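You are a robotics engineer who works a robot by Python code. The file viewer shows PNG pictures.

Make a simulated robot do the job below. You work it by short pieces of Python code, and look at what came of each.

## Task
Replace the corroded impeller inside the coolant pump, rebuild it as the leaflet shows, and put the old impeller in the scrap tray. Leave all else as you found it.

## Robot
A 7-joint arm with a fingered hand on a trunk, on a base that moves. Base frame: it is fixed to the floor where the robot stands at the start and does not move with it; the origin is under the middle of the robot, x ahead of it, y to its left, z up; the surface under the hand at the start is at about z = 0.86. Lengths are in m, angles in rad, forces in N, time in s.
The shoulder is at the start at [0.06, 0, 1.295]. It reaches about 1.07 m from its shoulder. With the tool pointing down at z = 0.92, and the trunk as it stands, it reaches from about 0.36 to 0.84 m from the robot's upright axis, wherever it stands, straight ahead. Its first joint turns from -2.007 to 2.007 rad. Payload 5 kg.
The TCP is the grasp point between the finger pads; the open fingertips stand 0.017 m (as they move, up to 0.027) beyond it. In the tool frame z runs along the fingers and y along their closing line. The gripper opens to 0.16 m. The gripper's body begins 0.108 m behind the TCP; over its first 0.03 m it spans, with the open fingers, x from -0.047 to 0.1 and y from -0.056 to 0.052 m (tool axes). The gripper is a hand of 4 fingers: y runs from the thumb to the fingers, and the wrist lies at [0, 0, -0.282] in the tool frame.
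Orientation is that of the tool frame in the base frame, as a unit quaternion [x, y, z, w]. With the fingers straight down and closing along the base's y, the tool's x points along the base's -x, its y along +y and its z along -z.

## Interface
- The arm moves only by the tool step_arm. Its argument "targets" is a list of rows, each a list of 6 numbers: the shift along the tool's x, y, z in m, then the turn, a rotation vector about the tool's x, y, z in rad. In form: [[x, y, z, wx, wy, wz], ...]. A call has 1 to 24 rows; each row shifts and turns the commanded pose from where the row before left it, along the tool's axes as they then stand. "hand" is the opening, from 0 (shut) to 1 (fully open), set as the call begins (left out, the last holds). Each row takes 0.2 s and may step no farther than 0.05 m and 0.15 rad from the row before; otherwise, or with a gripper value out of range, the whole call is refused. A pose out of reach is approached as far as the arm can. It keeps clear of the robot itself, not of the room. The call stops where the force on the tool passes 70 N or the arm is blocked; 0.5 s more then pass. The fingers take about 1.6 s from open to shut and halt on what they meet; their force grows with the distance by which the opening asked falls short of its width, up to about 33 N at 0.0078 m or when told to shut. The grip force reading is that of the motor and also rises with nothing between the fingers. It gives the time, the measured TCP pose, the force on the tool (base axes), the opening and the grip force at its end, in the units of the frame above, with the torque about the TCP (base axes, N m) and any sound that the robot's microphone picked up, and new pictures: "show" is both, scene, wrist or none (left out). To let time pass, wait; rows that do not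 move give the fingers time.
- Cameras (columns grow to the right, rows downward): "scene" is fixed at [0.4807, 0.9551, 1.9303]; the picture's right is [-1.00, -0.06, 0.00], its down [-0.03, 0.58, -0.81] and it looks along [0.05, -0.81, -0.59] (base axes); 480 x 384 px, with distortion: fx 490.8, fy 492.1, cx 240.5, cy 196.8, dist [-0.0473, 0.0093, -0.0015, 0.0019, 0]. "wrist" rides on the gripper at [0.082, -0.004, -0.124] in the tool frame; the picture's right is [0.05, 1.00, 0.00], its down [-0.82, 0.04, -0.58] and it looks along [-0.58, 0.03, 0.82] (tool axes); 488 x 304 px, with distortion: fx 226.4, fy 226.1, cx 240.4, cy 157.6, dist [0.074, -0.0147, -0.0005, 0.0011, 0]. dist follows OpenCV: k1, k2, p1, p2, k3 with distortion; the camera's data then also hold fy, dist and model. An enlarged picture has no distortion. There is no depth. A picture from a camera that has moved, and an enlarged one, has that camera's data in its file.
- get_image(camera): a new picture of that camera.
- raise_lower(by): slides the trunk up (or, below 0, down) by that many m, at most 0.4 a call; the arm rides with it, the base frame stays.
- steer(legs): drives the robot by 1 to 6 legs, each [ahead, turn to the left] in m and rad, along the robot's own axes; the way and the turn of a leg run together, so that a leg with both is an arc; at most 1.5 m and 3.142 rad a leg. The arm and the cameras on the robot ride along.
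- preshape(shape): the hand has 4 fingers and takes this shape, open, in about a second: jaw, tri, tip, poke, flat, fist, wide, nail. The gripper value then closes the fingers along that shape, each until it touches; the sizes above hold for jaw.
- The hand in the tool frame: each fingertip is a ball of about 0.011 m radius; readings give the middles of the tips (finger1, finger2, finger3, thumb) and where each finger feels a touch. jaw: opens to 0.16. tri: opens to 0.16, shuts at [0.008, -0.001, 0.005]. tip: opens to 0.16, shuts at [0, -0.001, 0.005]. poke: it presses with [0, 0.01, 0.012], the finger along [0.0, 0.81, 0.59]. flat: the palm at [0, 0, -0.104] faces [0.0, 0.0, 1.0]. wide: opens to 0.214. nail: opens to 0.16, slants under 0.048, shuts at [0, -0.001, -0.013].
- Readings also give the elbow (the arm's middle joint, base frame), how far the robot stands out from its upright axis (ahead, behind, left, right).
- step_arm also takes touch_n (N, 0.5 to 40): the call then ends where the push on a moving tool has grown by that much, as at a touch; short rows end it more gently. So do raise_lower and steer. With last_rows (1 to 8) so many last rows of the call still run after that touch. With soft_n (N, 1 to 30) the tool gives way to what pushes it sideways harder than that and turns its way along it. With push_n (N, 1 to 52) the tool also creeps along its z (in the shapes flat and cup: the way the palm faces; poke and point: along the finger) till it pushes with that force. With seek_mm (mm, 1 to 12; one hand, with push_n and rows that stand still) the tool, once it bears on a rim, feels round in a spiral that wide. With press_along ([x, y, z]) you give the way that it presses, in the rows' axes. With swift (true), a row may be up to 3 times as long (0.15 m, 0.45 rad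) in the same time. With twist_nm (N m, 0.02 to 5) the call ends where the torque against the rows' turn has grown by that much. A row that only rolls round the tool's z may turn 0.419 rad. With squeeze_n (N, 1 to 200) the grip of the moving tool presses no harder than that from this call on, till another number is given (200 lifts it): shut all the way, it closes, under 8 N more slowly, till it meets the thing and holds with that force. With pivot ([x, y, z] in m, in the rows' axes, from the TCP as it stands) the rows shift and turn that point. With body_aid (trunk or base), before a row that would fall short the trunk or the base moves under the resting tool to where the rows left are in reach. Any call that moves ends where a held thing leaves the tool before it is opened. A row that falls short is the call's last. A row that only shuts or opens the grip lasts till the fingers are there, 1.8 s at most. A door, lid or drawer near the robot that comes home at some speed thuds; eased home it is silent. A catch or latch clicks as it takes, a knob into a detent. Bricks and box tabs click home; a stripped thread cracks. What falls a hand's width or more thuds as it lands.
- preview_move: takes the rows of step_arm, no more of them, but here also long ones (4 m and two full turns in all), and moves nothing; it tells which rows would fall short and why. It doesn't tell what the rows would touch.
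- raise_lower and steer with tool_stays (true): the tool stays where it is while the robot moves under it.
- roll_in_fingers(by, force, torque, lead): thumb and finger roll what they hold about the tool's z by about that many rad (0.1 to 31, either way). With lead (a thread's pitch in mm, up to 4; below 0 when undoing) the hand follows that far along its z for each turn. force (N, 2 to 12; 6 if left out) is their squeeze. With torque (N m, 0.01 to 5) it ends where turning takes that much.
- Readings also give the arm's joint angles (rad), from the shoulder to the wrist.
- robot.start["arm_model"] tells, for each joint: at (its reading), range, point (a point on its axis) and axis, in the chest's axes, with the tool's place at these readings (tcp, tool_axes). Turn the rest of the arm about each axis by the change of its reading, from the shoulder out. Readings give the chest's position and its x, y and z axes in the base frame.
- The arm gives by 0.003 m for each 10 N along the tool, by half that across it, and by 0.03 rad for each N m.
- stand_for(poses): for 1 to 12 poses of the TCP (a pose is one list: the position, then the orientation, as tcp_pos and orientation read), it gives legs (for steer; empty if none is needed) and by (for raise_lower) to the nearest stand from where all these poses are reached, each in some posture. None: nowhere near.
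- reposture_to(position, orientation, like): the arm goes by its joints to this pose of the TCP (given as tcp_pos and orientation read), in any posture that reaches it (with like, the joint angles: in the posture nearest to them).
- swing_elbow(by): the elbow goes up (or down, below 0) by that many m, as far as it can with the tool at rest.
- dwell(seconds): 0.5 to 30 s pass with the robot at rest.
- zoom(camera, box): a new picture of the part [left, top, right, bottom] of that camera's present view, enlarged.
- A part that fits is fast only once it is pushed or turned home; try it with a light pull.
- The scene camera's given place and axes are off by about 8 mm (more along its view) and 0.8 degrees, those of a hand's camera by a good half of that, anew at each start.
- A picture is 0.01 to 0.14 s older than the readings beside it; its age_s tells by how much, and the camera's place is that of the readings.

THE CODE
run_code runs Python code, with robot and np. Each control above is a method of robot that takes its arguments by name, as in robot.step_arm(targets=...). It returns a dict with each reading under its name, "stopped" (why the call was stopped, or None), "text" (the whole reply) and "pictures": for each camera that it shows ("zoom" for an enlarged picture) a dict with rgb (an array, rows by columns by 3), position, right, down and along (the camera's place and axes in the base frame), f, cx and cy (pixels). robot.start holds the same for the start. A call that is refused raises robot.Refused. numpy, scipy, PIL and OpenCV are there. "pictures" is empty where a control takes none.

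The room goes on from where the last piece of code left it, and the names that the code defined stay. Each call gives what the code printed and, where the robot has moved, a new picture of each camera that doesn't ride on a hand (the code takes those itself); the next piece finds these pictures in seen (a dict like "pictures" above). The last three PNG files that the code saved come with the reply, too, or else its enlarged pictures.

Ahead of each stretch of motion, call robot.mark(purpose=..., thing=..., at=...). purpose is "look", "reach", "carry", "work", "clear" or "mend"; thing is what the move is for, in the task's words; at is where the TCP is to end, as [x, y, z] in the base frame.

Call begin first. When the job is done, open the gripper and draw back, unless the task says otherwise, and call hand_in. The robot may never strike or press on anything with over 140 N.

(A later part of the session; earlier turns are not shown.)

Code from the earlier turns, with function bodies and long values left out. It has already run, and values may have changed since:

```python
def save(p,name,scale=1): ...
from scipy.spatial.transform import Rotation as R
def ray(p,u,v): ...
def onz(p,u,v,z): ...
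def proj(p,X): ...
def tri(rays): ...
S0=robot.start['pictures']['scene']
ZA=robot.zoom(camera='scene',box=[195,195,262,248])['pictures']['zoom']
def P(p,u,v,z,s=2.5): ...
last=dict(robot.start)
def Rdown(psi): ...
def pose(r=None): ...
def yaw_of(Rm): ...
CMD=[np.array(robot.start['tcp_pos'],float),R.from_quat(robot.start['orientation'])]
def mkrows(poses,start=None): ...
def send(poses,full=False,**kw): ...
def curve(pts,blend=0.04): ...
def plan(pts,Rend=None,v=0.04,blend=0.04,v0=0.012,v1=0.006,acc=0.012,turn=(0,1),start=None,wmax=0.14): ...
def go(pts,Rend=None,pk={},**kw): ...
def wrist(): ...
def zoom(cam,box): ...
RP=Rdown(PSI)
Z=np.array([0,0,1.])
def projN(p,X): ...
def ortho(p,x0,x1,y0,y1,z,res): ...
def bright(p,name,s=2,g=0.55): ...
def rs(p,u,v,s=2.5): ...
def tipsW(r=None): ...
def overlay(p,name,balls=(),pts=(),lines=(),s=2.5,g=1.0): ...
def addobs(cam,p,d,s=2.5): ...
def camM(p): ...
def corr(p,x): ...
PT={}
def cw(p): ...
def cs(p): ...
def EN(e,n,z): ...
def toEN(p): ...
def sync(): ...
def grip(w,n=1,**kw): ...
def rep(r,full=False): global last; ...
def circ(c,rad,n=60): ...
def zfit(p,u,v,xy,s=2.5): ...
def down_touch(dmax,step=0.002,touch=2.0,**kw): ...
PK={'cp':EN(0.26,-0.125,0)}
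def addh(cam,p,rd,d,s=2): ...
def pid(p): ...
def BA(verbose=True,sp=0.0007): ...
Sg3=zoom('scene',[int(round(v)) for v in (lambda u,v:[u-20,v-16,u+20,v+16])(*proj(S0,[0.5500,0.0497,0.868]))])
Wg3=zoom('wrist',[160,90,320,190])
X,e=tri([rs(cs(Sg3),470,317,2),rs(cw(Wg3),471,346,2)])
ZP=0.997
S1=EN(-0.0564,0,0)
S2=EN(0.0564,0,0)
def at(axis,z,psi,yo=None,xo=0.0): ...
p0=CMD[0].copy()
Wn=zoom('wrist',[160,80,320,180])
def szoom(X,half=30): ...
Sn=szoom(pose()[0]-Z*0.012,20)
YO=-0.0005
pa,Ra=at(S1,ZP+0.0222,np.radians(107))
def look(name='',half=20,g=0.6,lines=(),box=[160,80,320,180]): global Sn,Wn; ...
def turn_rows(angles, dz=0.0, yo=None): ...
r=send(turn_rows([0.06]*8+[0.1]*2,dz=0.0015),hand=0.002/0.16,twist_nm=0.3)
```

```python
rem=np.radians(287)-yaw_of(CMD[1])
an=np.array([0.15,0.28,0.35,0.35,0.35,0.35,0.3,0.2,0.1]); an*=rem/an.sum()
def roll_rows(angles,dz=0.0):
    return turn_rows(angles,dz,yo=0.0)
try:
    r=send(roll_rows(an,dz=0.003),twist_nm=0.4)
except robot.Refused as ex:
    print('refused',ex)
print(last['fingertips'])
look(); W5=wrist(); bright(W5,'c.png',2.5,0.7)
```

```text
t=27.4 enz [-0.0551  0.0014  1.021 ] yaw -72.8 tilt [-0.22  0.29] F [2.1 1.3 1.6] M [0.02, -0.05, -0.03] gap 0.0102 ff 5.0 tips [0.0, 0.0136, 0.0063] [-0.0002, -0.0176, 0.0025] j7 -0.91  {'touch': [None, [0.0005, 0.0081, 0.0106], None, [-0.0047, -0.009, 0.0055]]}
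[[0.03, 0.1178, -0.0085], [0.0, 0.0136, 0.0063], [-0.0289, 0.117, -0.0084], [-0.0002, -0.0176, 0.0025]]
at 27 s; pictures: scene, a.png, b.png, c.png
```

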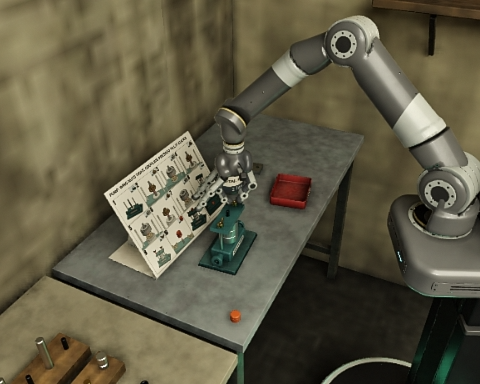

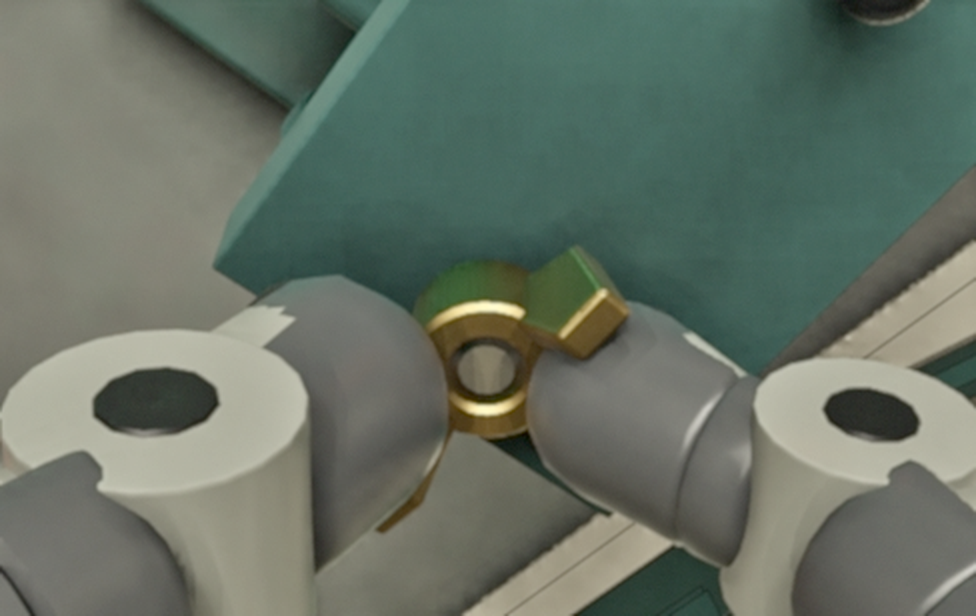

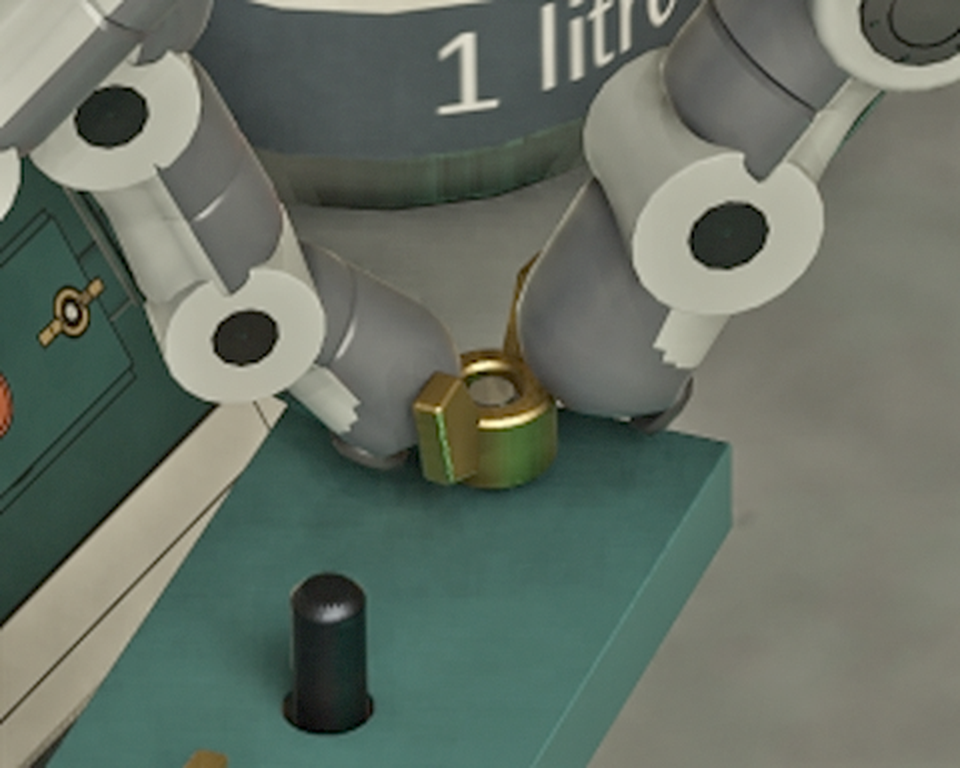

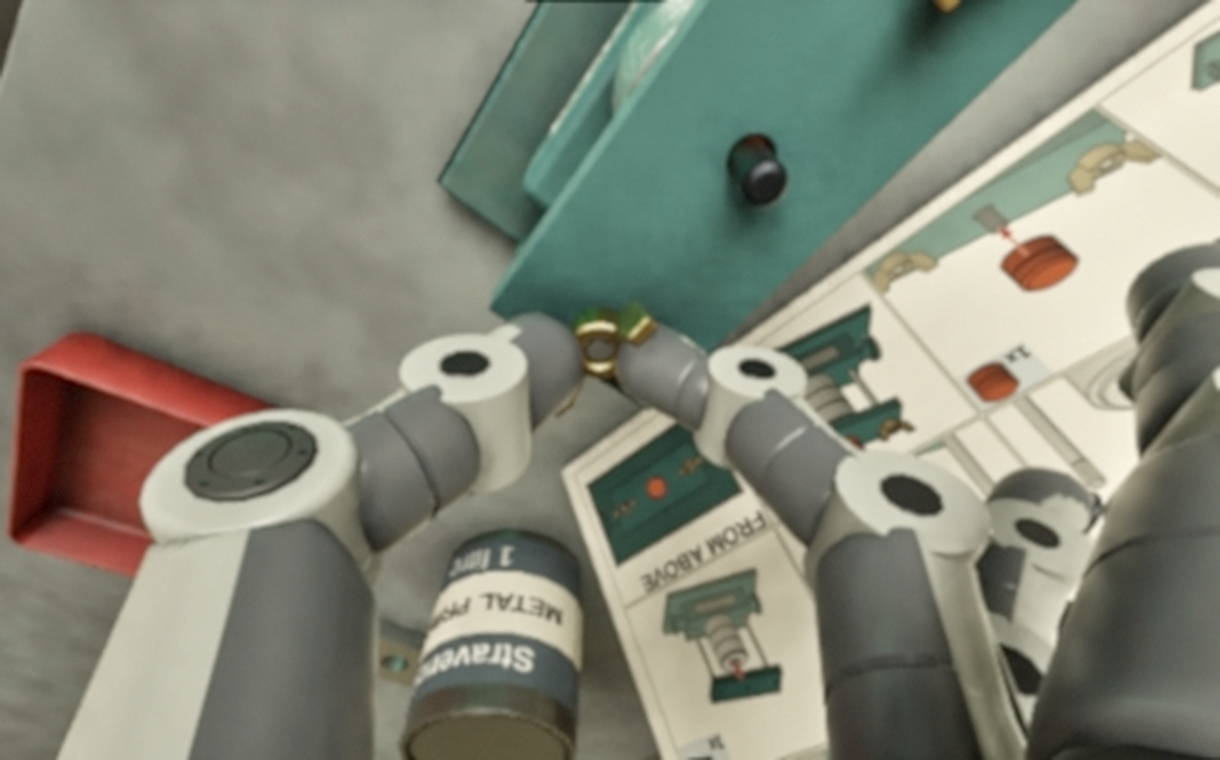

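```python
addobs('w',Wn,{'s1':(485,366)},2); addobs('w',W5,{'B':(490,306)})
PITCH=0.00125
def thumb_off(gap): return np.array([0,-0.0135-gap/2,0.0046])
def thumb_pose(axis,az,rho,zball,psi,gap=0.05):
    Rm=Rdown(psi); X=np.array([axis[0]+rho*np.cos(az),axis[1]+rho*np.sin(az),zball])
    return X-Rm.apply(thumb_off(gap)),Rm
SP=dict(axis=S1,az=np.radians(197),rise=0.0006,psi=np.radians(287))
def spin_rows(n,dpsi_per_turn=0.0,sgn=1,rho=0.0245,per=12,h=0.019):
    out=[]
    for i in range(n):
        d=sgn*2*np.pi/per
        SP['az']+=d; SP['rise']+=PITCH*d/2/np.pi; SP['psi']+=dpsi_per_turn/per
        out.append(thumb_pose(SP['axis'],SP['az'],rho,ZP+max(SP['rise'],0)+h,SP['psi']))
    return out
CMD[0]=at(S1,1.0210,np.radians(287),yo=0.0)[0]*0.5+pose()[0]*0.5; CMD[1]=Rdown(np.radians(287))
p0=CMD[0].copy(); p1,R1_=thumb_pose(S1,SP['az'],0.0245,ZP+0.0006+0.019,SP['psi'])
ps=[(p0+(p1-p0)*f,R1_) for f in (0,0.2,0.6,1.0)]+spin_rows(20,np.radians(-38))
print(robot.preview_move(targets=mkrows(ps))['text'])
r=send(ps,hand=0.05/0.16)
print(np.degrees(SP['az']),SP['rise'],'thumb',toEN(tipsW()[3])-toEN(S1),'want',toEN(ps[-1][0]))
def nutlook(axis,lines=()):
    global Wn,Sn
    W=wrist(); u,v=proj(cw(W),axis+Z*(ZP+0.015)); u=np.clip(u,80,408); v=np.clip(v,50,254)
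    Wn=zoom('wrist',[u-80,v-50,u+80,v+50]); overlay(cw(Wn),'a.png',lines=lines,s=2,g=0.6)
    Sn=szoom(axis+Z*(ZP+0.012),15); overlay(cs(Sn),'b.png',lines=lines,s=2,g=0.6)
nutlook(S1,[circ(S1+Z*(ZP+SP['rise']),0.0086)])
```

```text
every row is in reach
fingertips at the last pose, as now bent (base frame): [[0.705, -0.358, 1.032], [0.613, -0.305, 1.017], [0.662, -0.4, 1.031], [0.591, -0.282, 1.02]]
t=33.7 enz [-0.0512  0.0315  1.0224] yaw -136.3 tilt [-0.25  0.06] F [0.8 1.9 0.7] M [0.03, -0.01, -0.02] gap 0.051 ff 0.2 tips [-0.0004, 0.0358, 0.0059] [-0.0002, -0.0377, 0.0041] j7 0.03  {'touch': [None, None, None, [-0.0116, -0.0421, 0.0019]]}
796.9999999999997 0.002683333333333332 thumb [ 0.0232 -0.0016  1.0182] want [-0.0505  0.0318  1.0233]
at 34 s; pictures: scene, a.png, b.png
```

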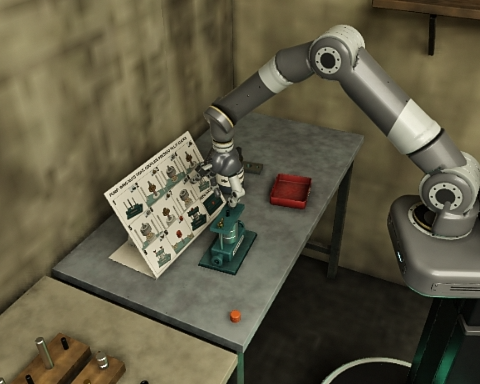

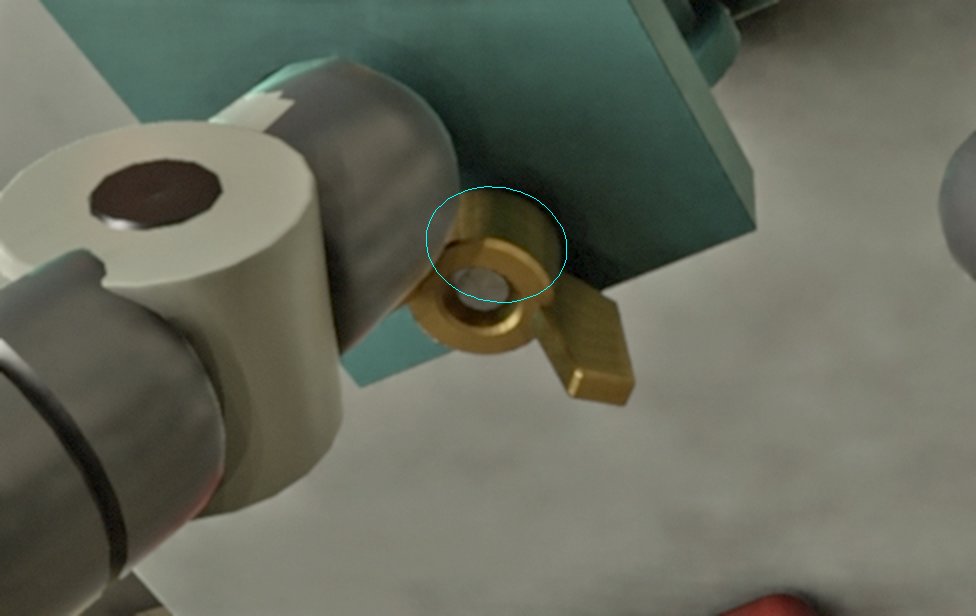

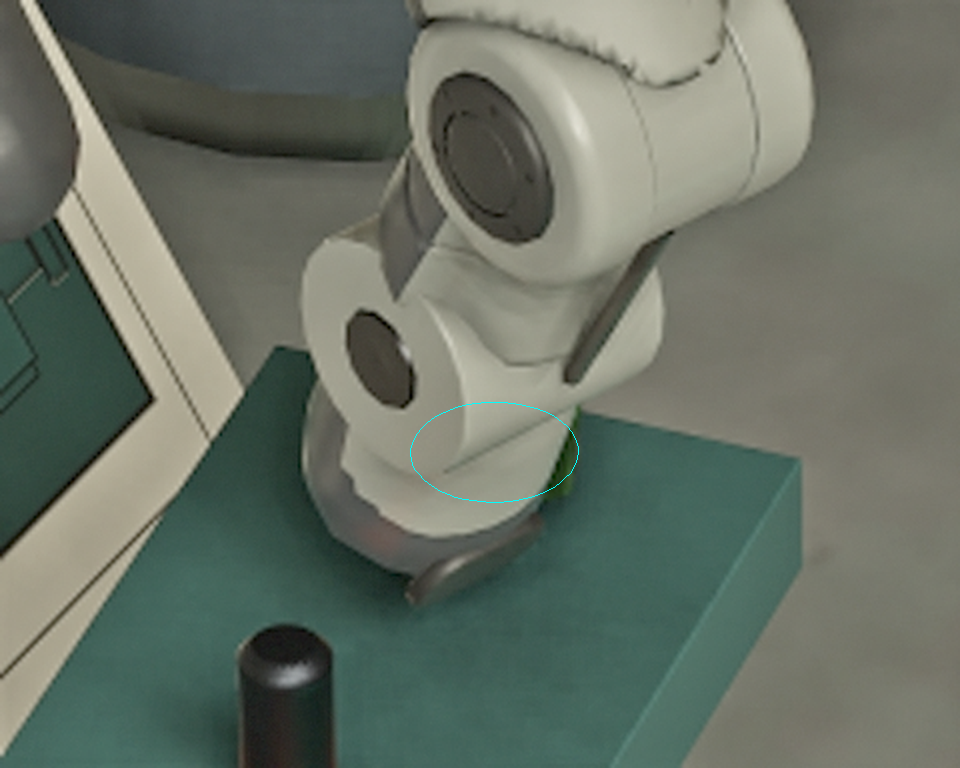

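```python
r=send(spin_rows(24,np.radians(-38)))
print(np.degrees(SP['az'])%360,SP['rise'],'thumb',toEN(tipsW()[3])-toEN(S1))
nutlook(S1,[circ(S1+Z*(ZP+SP['rise']),0.0086),circ(S1+Z*(ZP+SP['rise']+0.0108),0.0082)])
W6=wrist(); bright(W6,'c.png',2.5,0.7)
```

```text
t=39.2 enz [-0.0685 -0.0143  1.0251] yaw 147.8 tilt [-0.11  0.23] F [ 1.7  0.9 -0.2] M [-0.01, 0.0, -0.05] gap 0.0535 ff 0.1 tips [-0.0004, 0.0358, 0.0059] [0.0001, -0.0422, 0.0052] j7 1.08  {'touch': [None, None, None, [-0.0015, -0.0303, 0.0035]]}
76.99999999999886 0.005183333333333327 thumb [ 0.0287 -0.0036  1.0199]
at 39 s; pictures: scene, a.png, b.png, c.png
```

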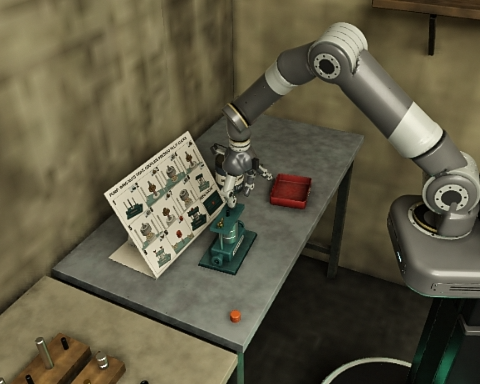

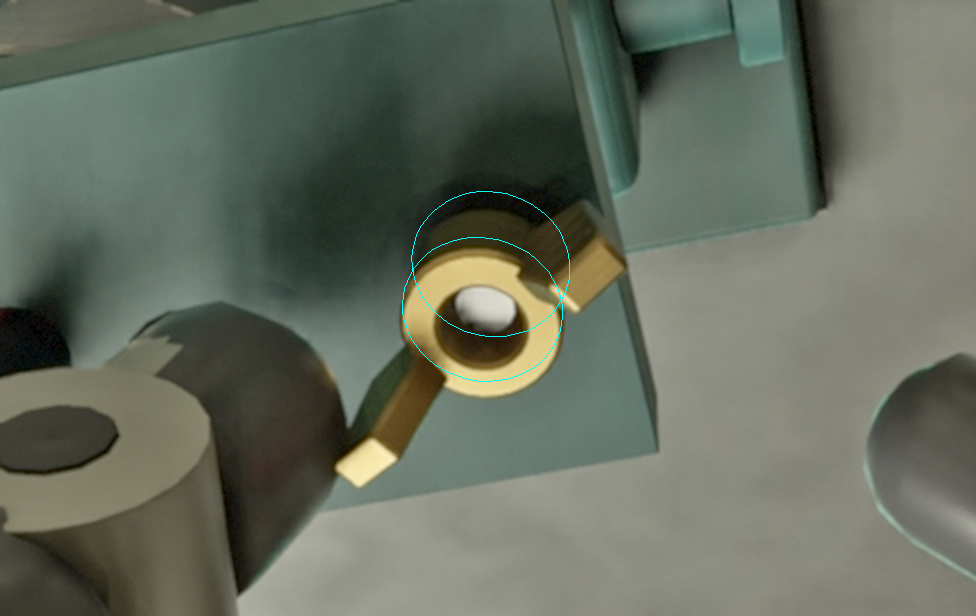

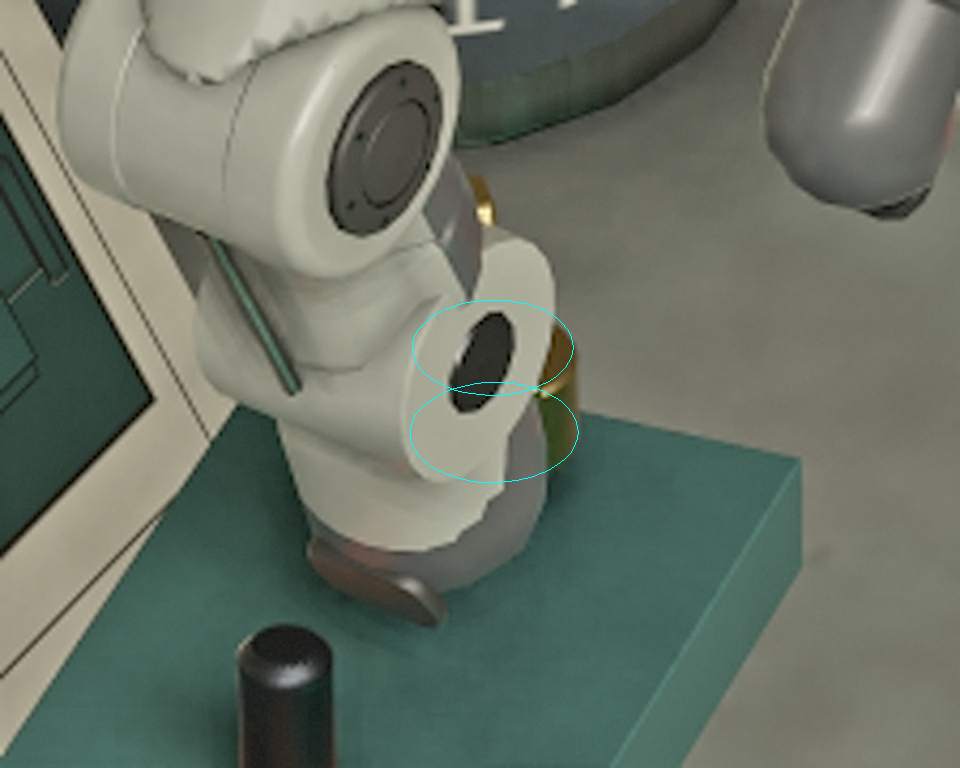

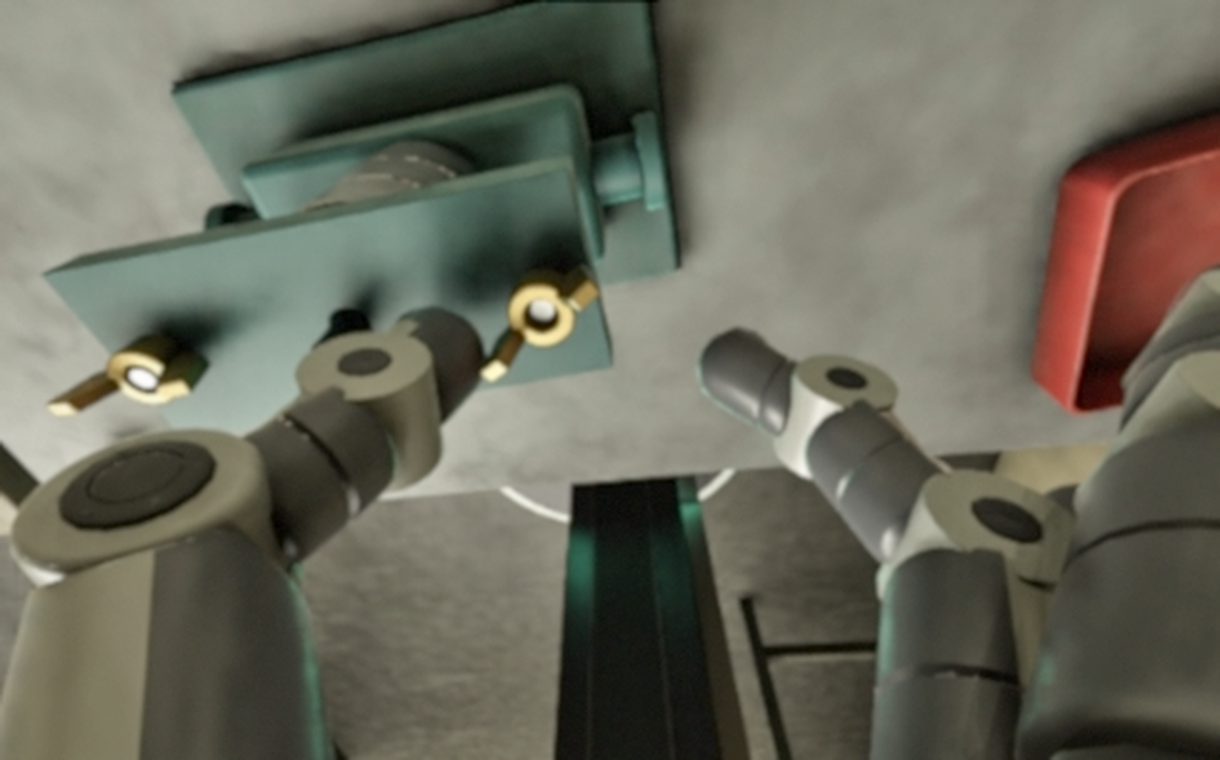

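```python
W=wrist(); u,v=proj(cw(W),S1+Z*(ZP+0.015)); Wk=zoom('wrist',[u-40,v-25,u+40,v+25]); bright(Wk,'a.png',2,0.7)
for z in (1.0074,1.0078,1.0118,1.013): print(z,(proj(cw(Wk),S1+Z*z)+.5)*2-.5)
```

```text
1.0074 [490.6514 269.977 ]
1.0078 [490.0321 273.3122]
1.0118 [483.6852 307.4931]
1.013 [481.7248 318.0507]
at 39 s; pictures: a.png
```

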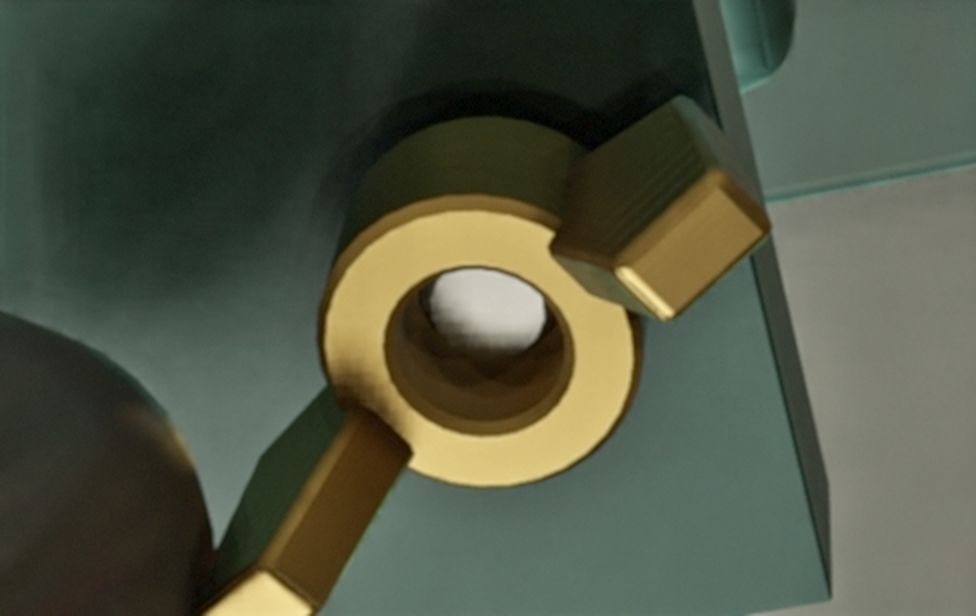

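```python
n=19; dps=(np.radians(55)-SP['psi'])/(n/12)
ps=spin_rows(n,dps,rho=0.0228)
r=send(ps)
print(np.degrees(SP['az'])%360,SP['rise'],'thumb',toEN(tipsW()[3])-toEN(S1))
def nutzoom(axis,z=ZP+0.02,name='a.png'):
    global Wk
    W=wrist(); u,v=proj(cw(W),axis+Z*z); Wk=zoom('wrist',[u-56,v-35,u+56,v+35]); bright(Wk,name,2,0.7)
nutzoom(S1)
Sn=szoom(S1+Z*(ZP+0.016),15); overlay(cs(Sn),'b.png',lines=[circ(S1+Z*(ZP+SP['rise']),0.0086)],s=2,g=0.6)
```

```text
t=43.5 enz [-0.0642 -0.0252  1.0263] yaw 54.8 tilt [-0.08  0.24] F [-0.2 -0.5  0.7] M [0.02, -0.03, 0.01] gap 0.0502 ff 0.1 tips [-0.0004, 0.0358, 0.0059] [-0.0003, -0.0375, 0.0046] j7 2.40  {}
287.0 0.00716249999999999 thumb [-0.0189  0.0107  1.0219]
at 43 s; pictures: scene, a.png, b.png
```

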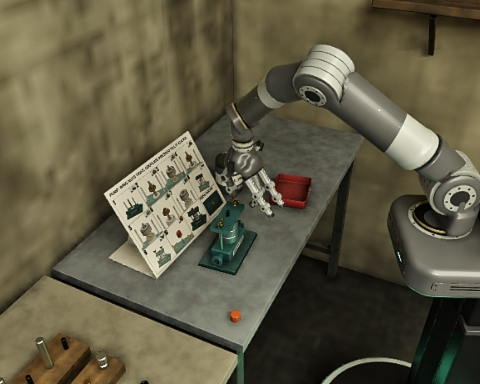

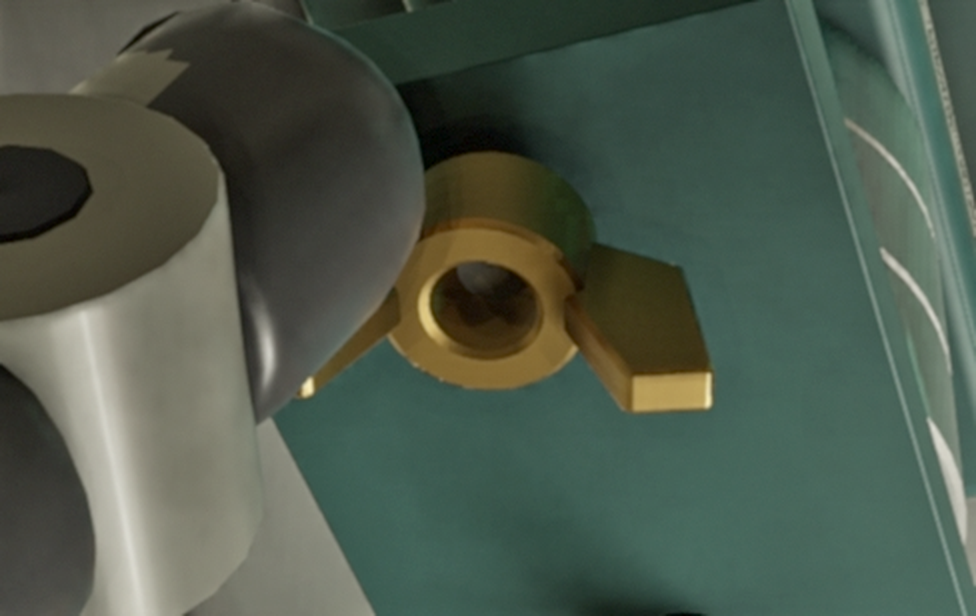

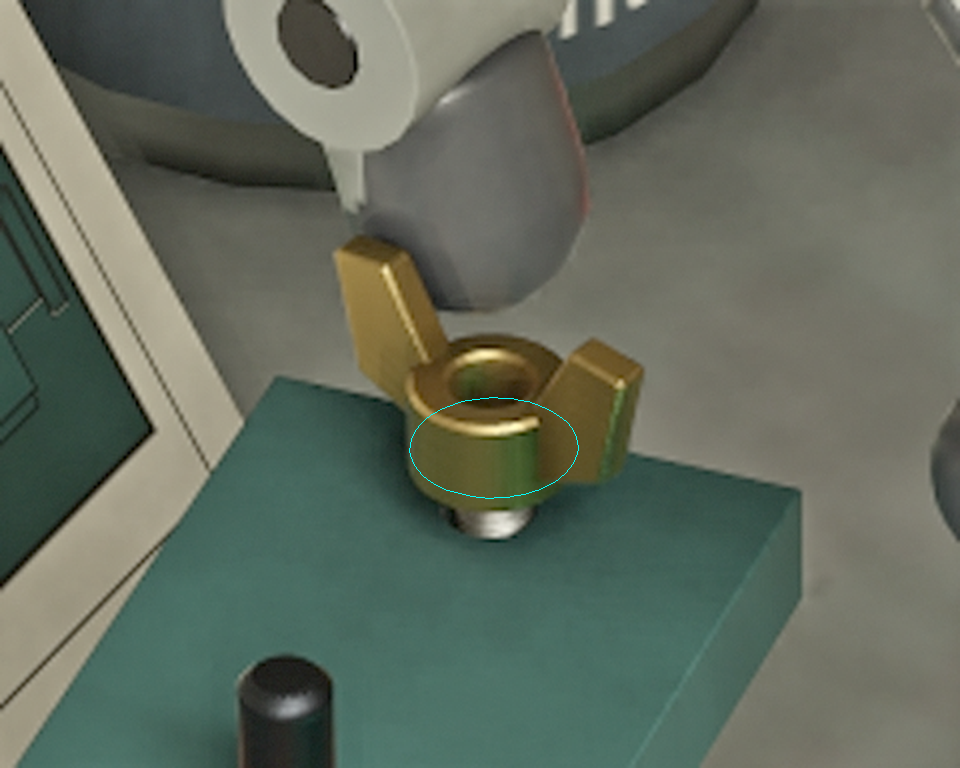

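```python
for nm,a,b in (('boss',(486,308),(487,381)),('wing2',(672,391),(607,360))):
    X,e=tri([rs(cw(Wk),*a,2),rs(cs(Sn),*b,2)]); print(nm,toEN(X),e); PT['_'+nm]=X
w1=P(cs(Sn),370,250,PT['_wing2'][2],2); w2=P(cs(Sn),607,360,PT['_wing2'][2],2); print(toEN(w1),toEN(w2),np.degrees(np.arctan2(*(w2-w1)[1::-1])),np.linalg.norm(w2-w1))
a=P(cw(Wk),672,391,PT['_wing2'][2],2); b=P(cw(Wk),486,308,PT['_boss'][2],2); print(np.degrees(np.arctan2(*(a-b)[1::-1])))
print(zfit(cs(Sn),487,381,S1,2), zfit(cs(ZA),709,138,S1))
```

```text
boss [-0.0547  0.0003  1.0139] [0.00030772629490740186, 0.0003077262949072246]
wing2 [-0.0499 -0.0146  1.0237] [0.0004186289868523015, 0.0004186289868524326]
[-0.0592  0.0144  1.0237] [-0.0498 -0.0151  1.0237] 144.73492977724015 0.03090042441109106
144.19657607769713
1.0126439173518311 1.007087446205822
at 43 s; pictures: none, as the robot has not moved
```

```python
sync(); psi=np.radians(54.5); Rn=Rdown(psi); nut=EN(-0.0553,0,0)
pa,_=at(nut,1.0245,psi,yo=0.0)
d=Rn.inv().apply(pa-CMD[0]); print(d)
mid=CMD[0]+Rn.apply([0.002,d[1],d[2]])
r=go([mid,pa],Rn,pk=dict(v=0.008,v0=0.006,v1=0.004,blend=0.005))
Wk=zoom('wrist',[160,85,320,185]); 
p,Rm=pose()
overlay(cw(Wk),'a.png',[(tipsW()[1],0.0098),(tipsW()[3],0.0128)],lines=[[p+Rm.apply([0,y,1.0245-1.0237]) for y in (-0.03,0.03)]],s=2,g=0.6)
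Sn=szoom(S1+Z*(ZP+0.016),15); overlay(cs(Sn),'b.png',[(tipsW()[1],0.0098),(tipsW()[3],0.0128)],s=2,g=0.6)
```

```text
[-0.0162 -0.0212  0.0018]
t=44.9 enz [-0.0562  0.      1.0243] yaw 54.7 tilt [-0.24 -0.24] F [ 0.   0.  -0.5] M [0.02, -0.04, 0.02] gap 0.0502 ff 0.1 tips [-0.0004, 0.0358, 0.0059] [-0.0003, -0.0375, 0.0046] j7 2.44  {}
at 45 s; pictures: scene, a.png, b.png
```

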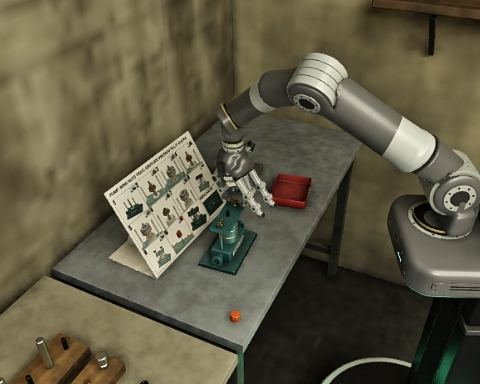

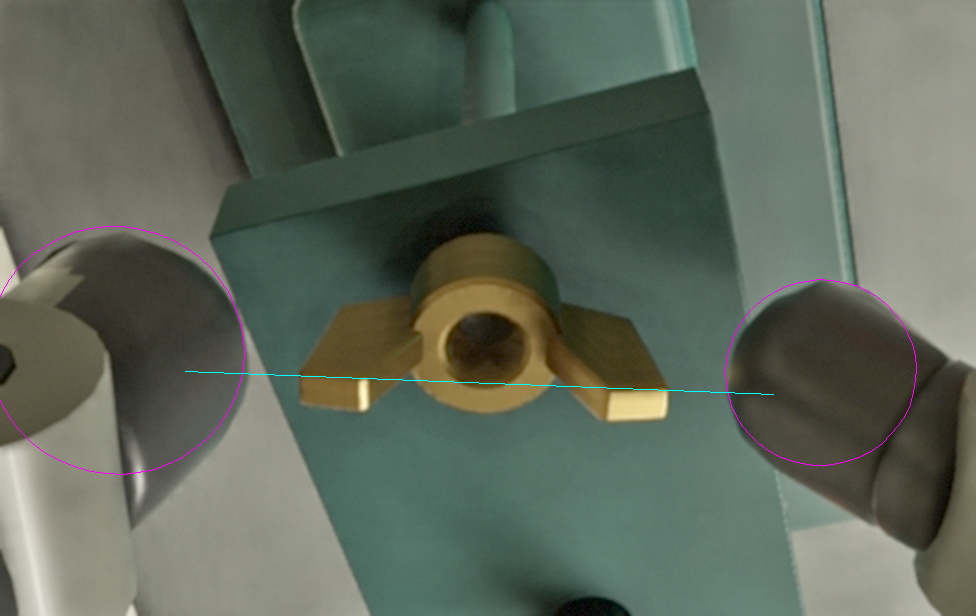

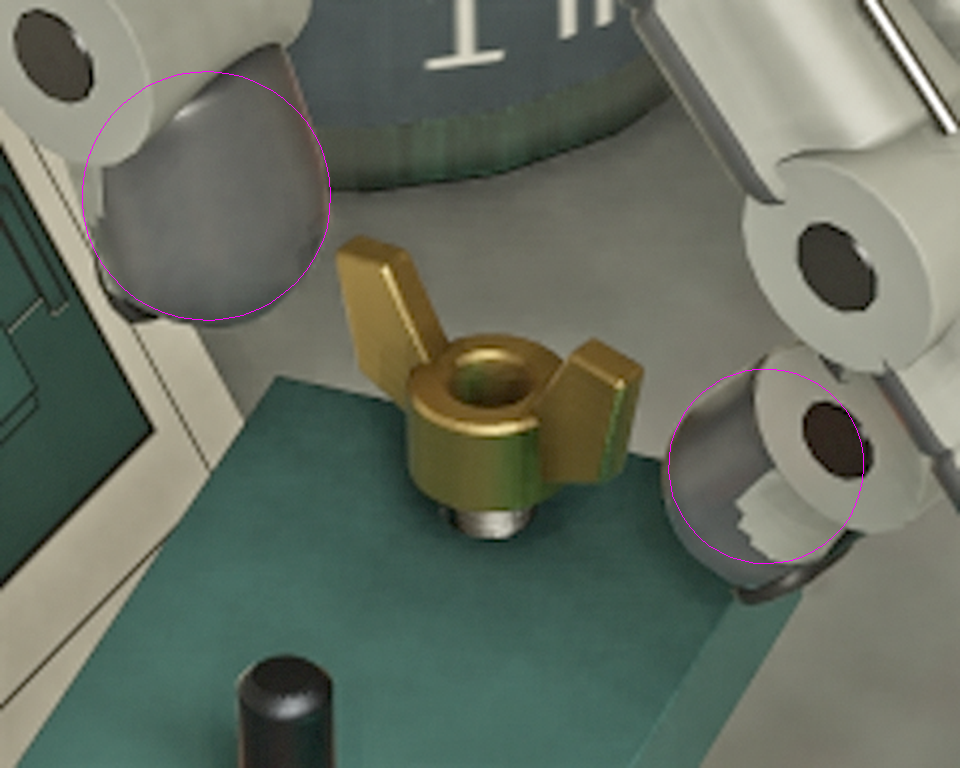

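```python
pa=CMD[0]+CMD[1].apply([-0.0016,0,0])
r=send([(pa,CMD[1])]*5,hand=0.0,squeeze_n=7)
print(r['fingertips'])
def held(lines=True,half=15):
    global Wk,Sn
    Wk=zoom('wrist',[160,85,320,185]); p,Rm=pose()
    overlay(cw(Wk),'a.png',lines=[[p+Rm.apply([0,y,0.0008]) for y in (-0.03,0.03)]] if lines else [],s=2,g=0.6)
    Sn=szoom(p-Z*0.01,half); bright(Sn,'b.png',2,0.6)
held()
```

```text
t=46.3 enz [-0.0535 -0.0006  1.0254] yaw 54.7 tilt [-0.32 -0.16] F [ 0.   0.3 -0.1] M [0.0, 0.01, -0.03] gap 0.0338 ff 7.3 tips [0.0006, 0.0275, 0.0056] [-0.0001, -0.0279, 0.0037] j7 2.44  {'touch': [None, [0.0002, 0.0192, 0.0043], None, [0.0002, -0.0186, 0.0018]]}
[[0.0305, 0.1129, -0.0045], [0.0006, 0.0275, 0.0056], [-0.03, 0.1118, -0.0033], [-0.0001, -0.0279, 0.0037]]
at 46 s; pictures: scene, a.png, b.png
```

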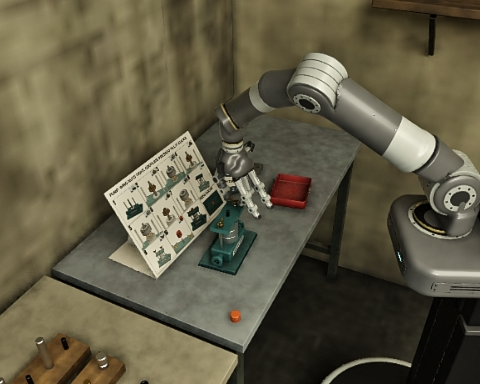

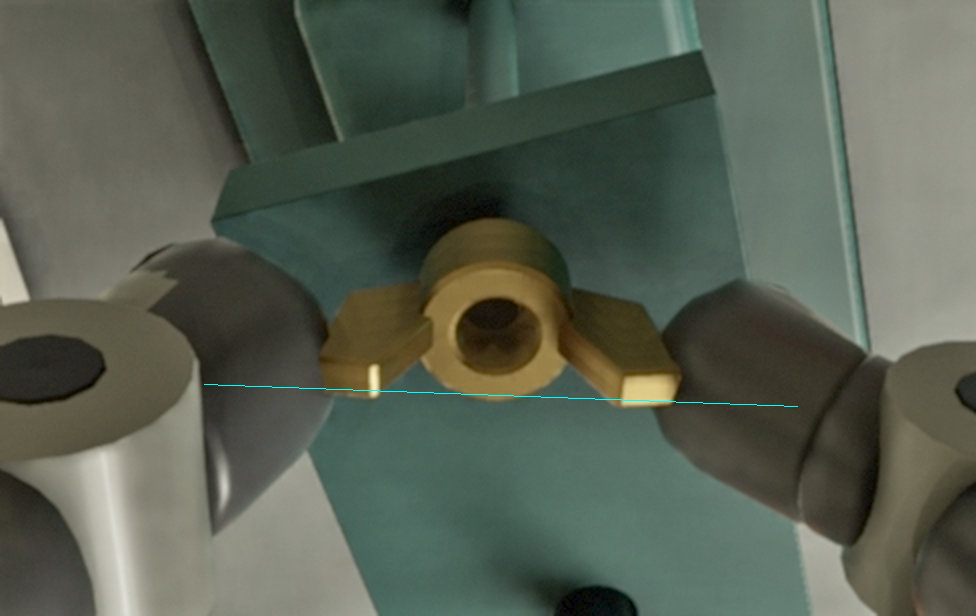

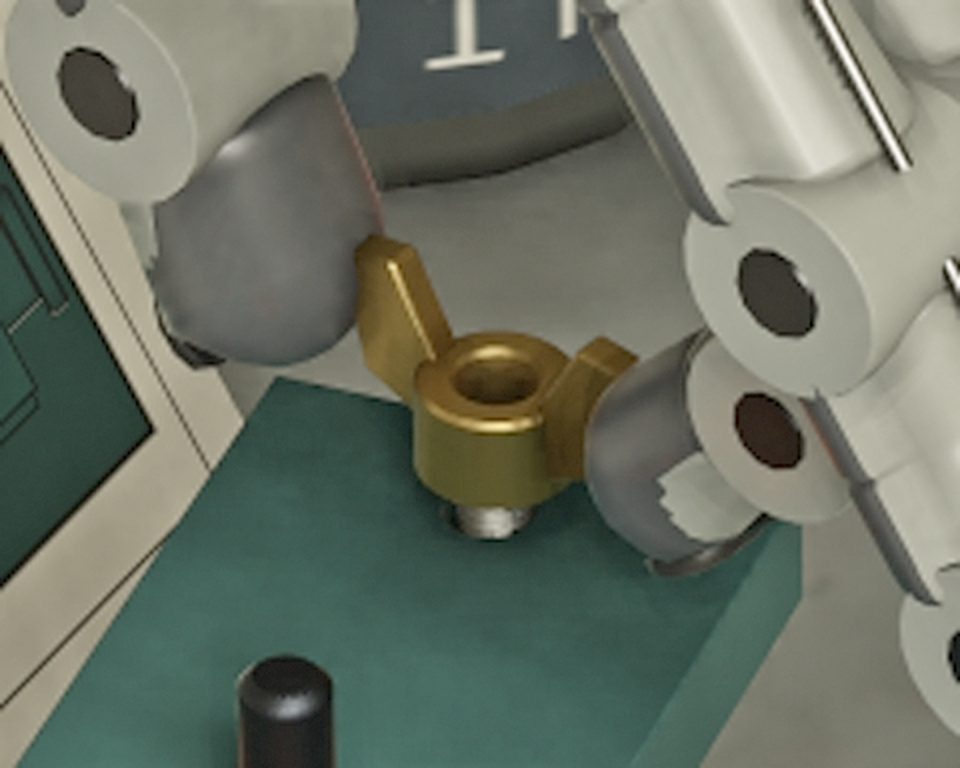

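```python
G_n1=dict(last); Wn1_on=Wk
sync(); p0=CMD[0].copy()
r=send([(p0+Z*d,CMD[1]) for d in np.cumsum([0.002,0.002,0.003,0.004,0.005])],touch_n=4)
held()
```

```text
t=47.8 enz [-0.0533  0.0003  1.0417] yaw 54.7 tilt [-0.32 -0.16] F [ 0.2  1.  -0.1] M [-0.01, 0.05, -0.02] gap 0.0338 ff 7.4 tips [0.0006, 0.0275, 0.0056] [-0.0001, -0.0279, 0.0037] j7 2.45  {'touch': [None, [-0.0002, 0.0192, 0.0039], None, [0.0002, -0.0181, 0.0014]]}
at 48 s; pictures: scene, a.png, b.png
```

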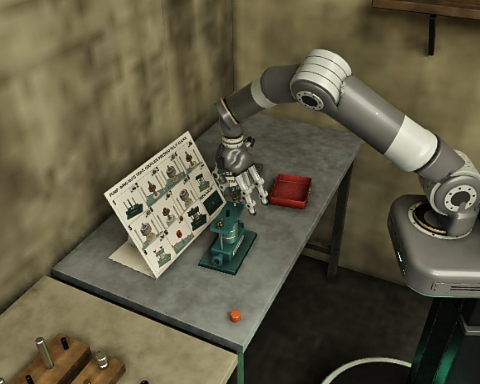

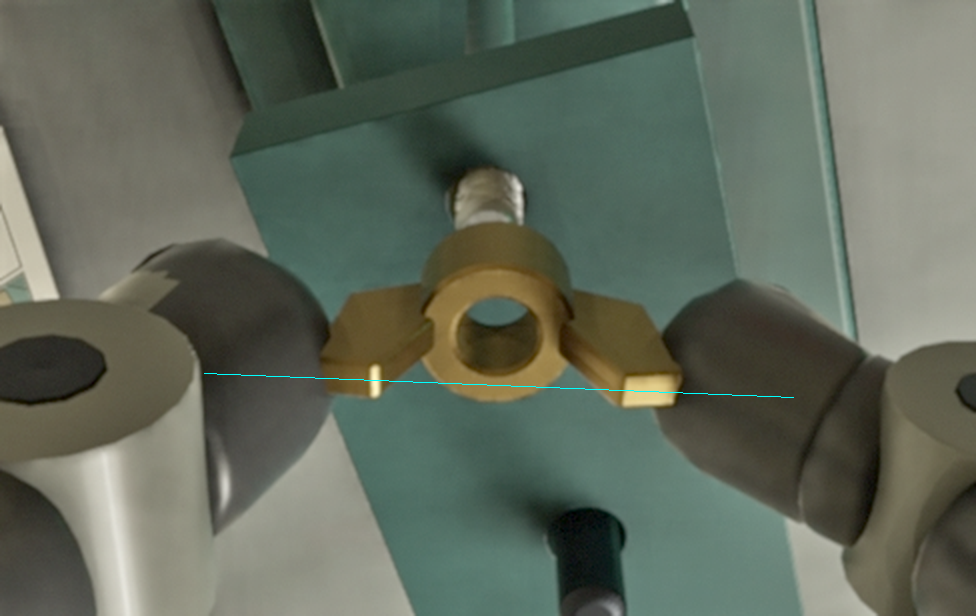

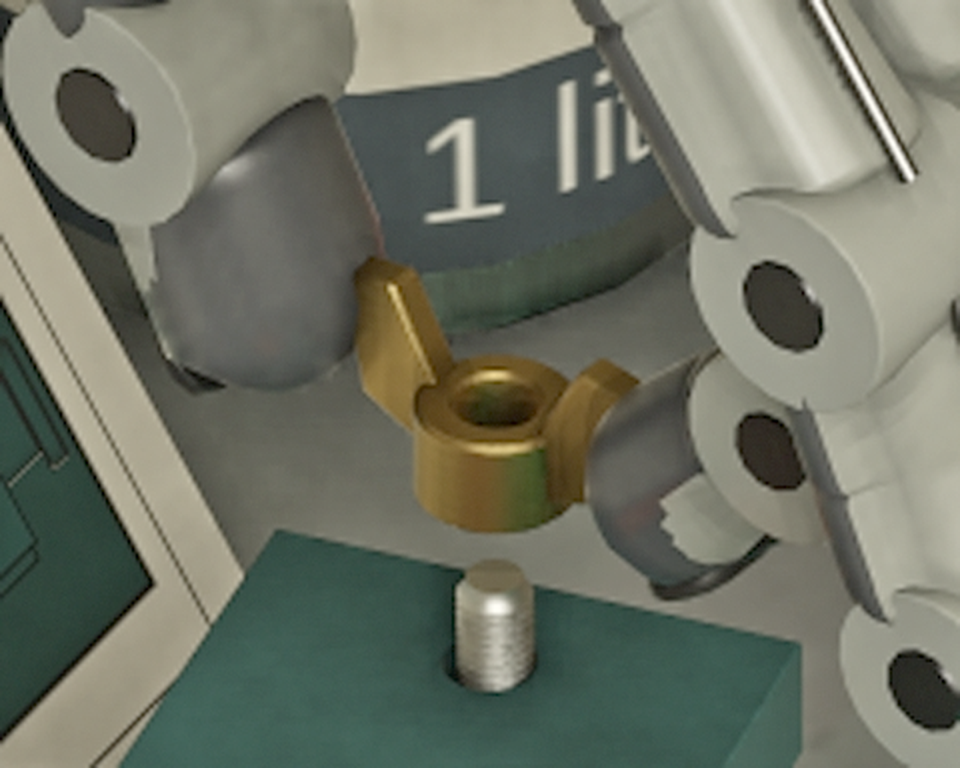

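```python
PK['n1']=EN(0.20,-0.13,0)
robot.mark(purpose='carry',thing='wing nut',at=list(PK['n1']+Z*0.881))
sync(); p0=CMD[0].copy()
r=go([EN(-0.03,-0.03,1.07),EN(0.12,-0.115,1.04),PK['n1']+Z*0.95,PK['n1']+Z*0.8812],RP,pk=dict(blend=[0.03,0.07,0.05],turn=(0.05,0.7),v1=0.003,acc=0.010))
held()
```

```text
t=50.8 enz [ 0.2005 -0.1295  0.8804] yaw 72.2 tilt [ 0.3  -0.21] F [ 0.2  0.7 -0.3] M [0.02, 0.02, 0.02] gap 0.0336 ff 7.3 tips [0.0006, 0.0275, 0.0056] [-0.0001, -0.0279, 0.0037] j7 2.48  {'touch': [None, [0.0002, 0.0193, 0.004], None, [-0.0005, -0.0175, 0.0024]]}
at 51 s; pictures: scene, a.png, b.png
```

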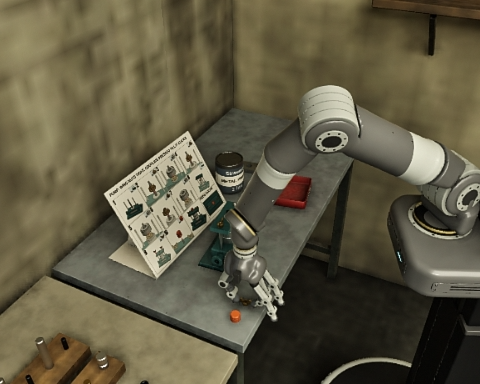

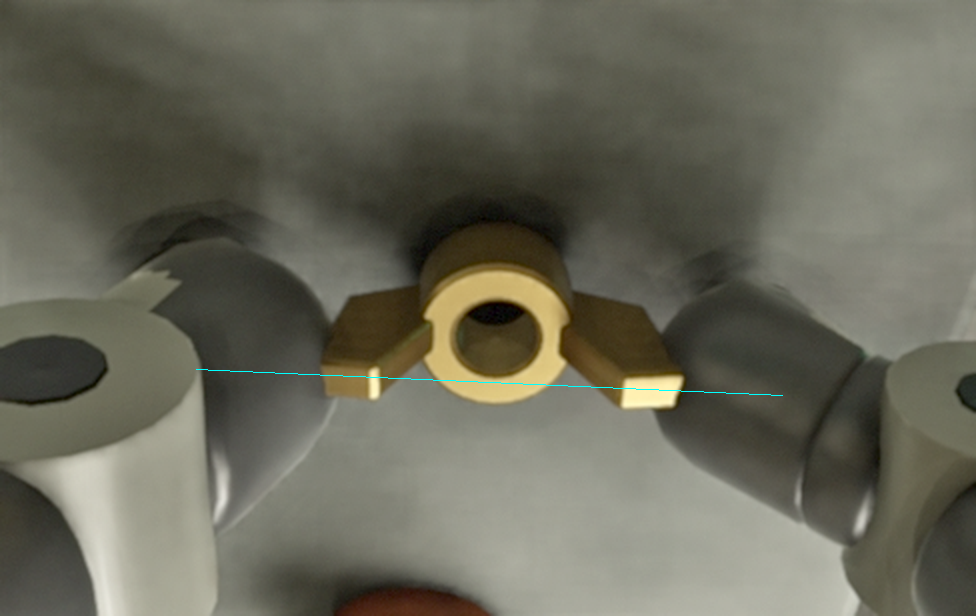

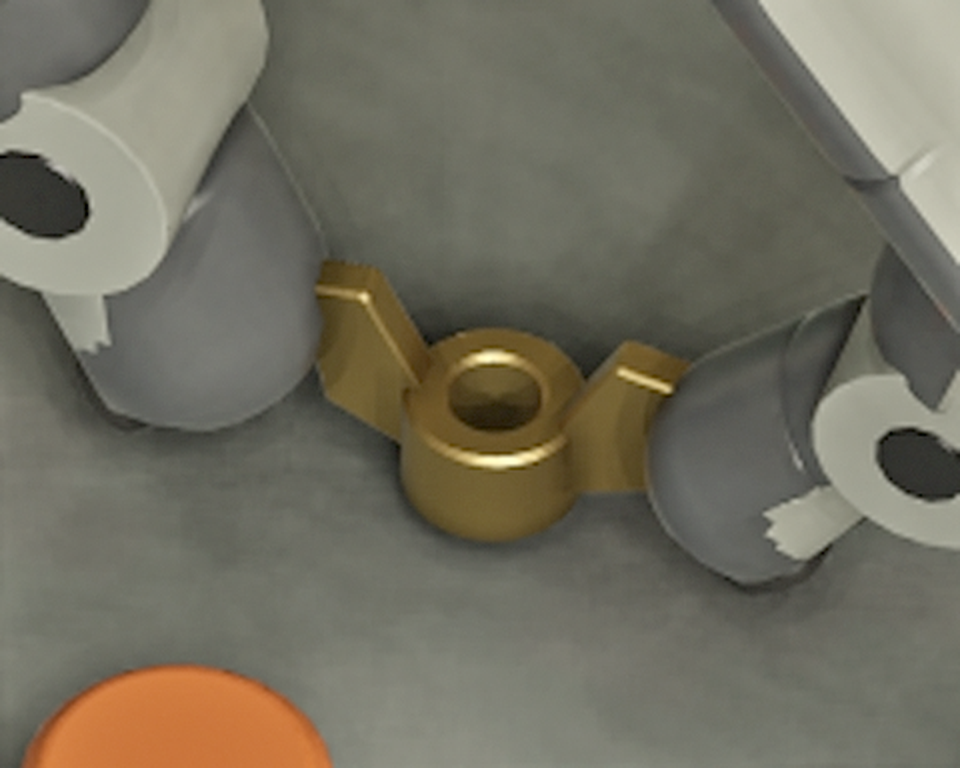

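```python
R_n1=dict(last)
robot.mark(purpose='clear',thing='wing nut',at=list(CMD[0]+Z*0.08))
r=grip(0.048,2)
Wp_n1=zoom('wrist',[160,85,320,185]); bright(Wp_n1,'c.png',2,0.6)
pa,Ra=at(S2,ZP+0.0228,np.radians(107))
robot.mark(purpose='reach',thing='wing nut',at=list(pa))
sync(); p0=CMD[0].copy()
r=go([p0+Z*0.12,EN(0.11,-0.05,1.075),pa+Z*0.05,pa],Ra,pk=dict(blend=[0.07,0.05,0.03],turn=(0.2,0.85),v1=0.004))
sync(); pa,Ra=at(S2,ZP+0.0228,np.radians(107)); pa=(pa+CMD[0])/2
r=send([(pa,Ra)]*5,hand=0.003/0.16,squeeze_n=20)
held(False)
```

```text
t=52.5 enz [ 0.2008 -0.1295  0.8801] yaw 72.2 tilt [ 0.23 -0.12] F [-0.2 -0.2  0. ] M [-0.01, 0.01, 0.04] gap 0.0471 ff 0.0 tips [0.0002, 0.0337, 0.0056] [-0.0001, -0.0361, 0.0038] j7 2.48  {}
t=55.3 enz [ 0.0554 -0.0005  1.0217] yaw 107.1 tilt [-0.11 -0.04] F [-0.1  0.1  0.1] M [-0.02, -0.01, -0.03] gap 0.047 ff 0.0 tips [0.0002, 0.0337, 0.0056] [0.0006, -0.0369, 0.0036] j7 1.87  {}
t=56.8 enz [ 0.0562 -0.0003  1.0211] yaw 107.1 tilt [-0.15  0.07] F [ 0.  -0.1 -0.2] M [0.01, 0.02, 0.02] gap 0.0106 ff 0.0 tips [-0.0002, 0.0156, 0.0073] [0.0005, -0.0192, 0.0041] j7 1.87  {'touch': [None, [0.0015, 0.0084, 0.0115], None, [-0.0012, -0.0094, 0.0111]]}
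at 57 s; pictures: scene, c.png, a.png, b.png
```

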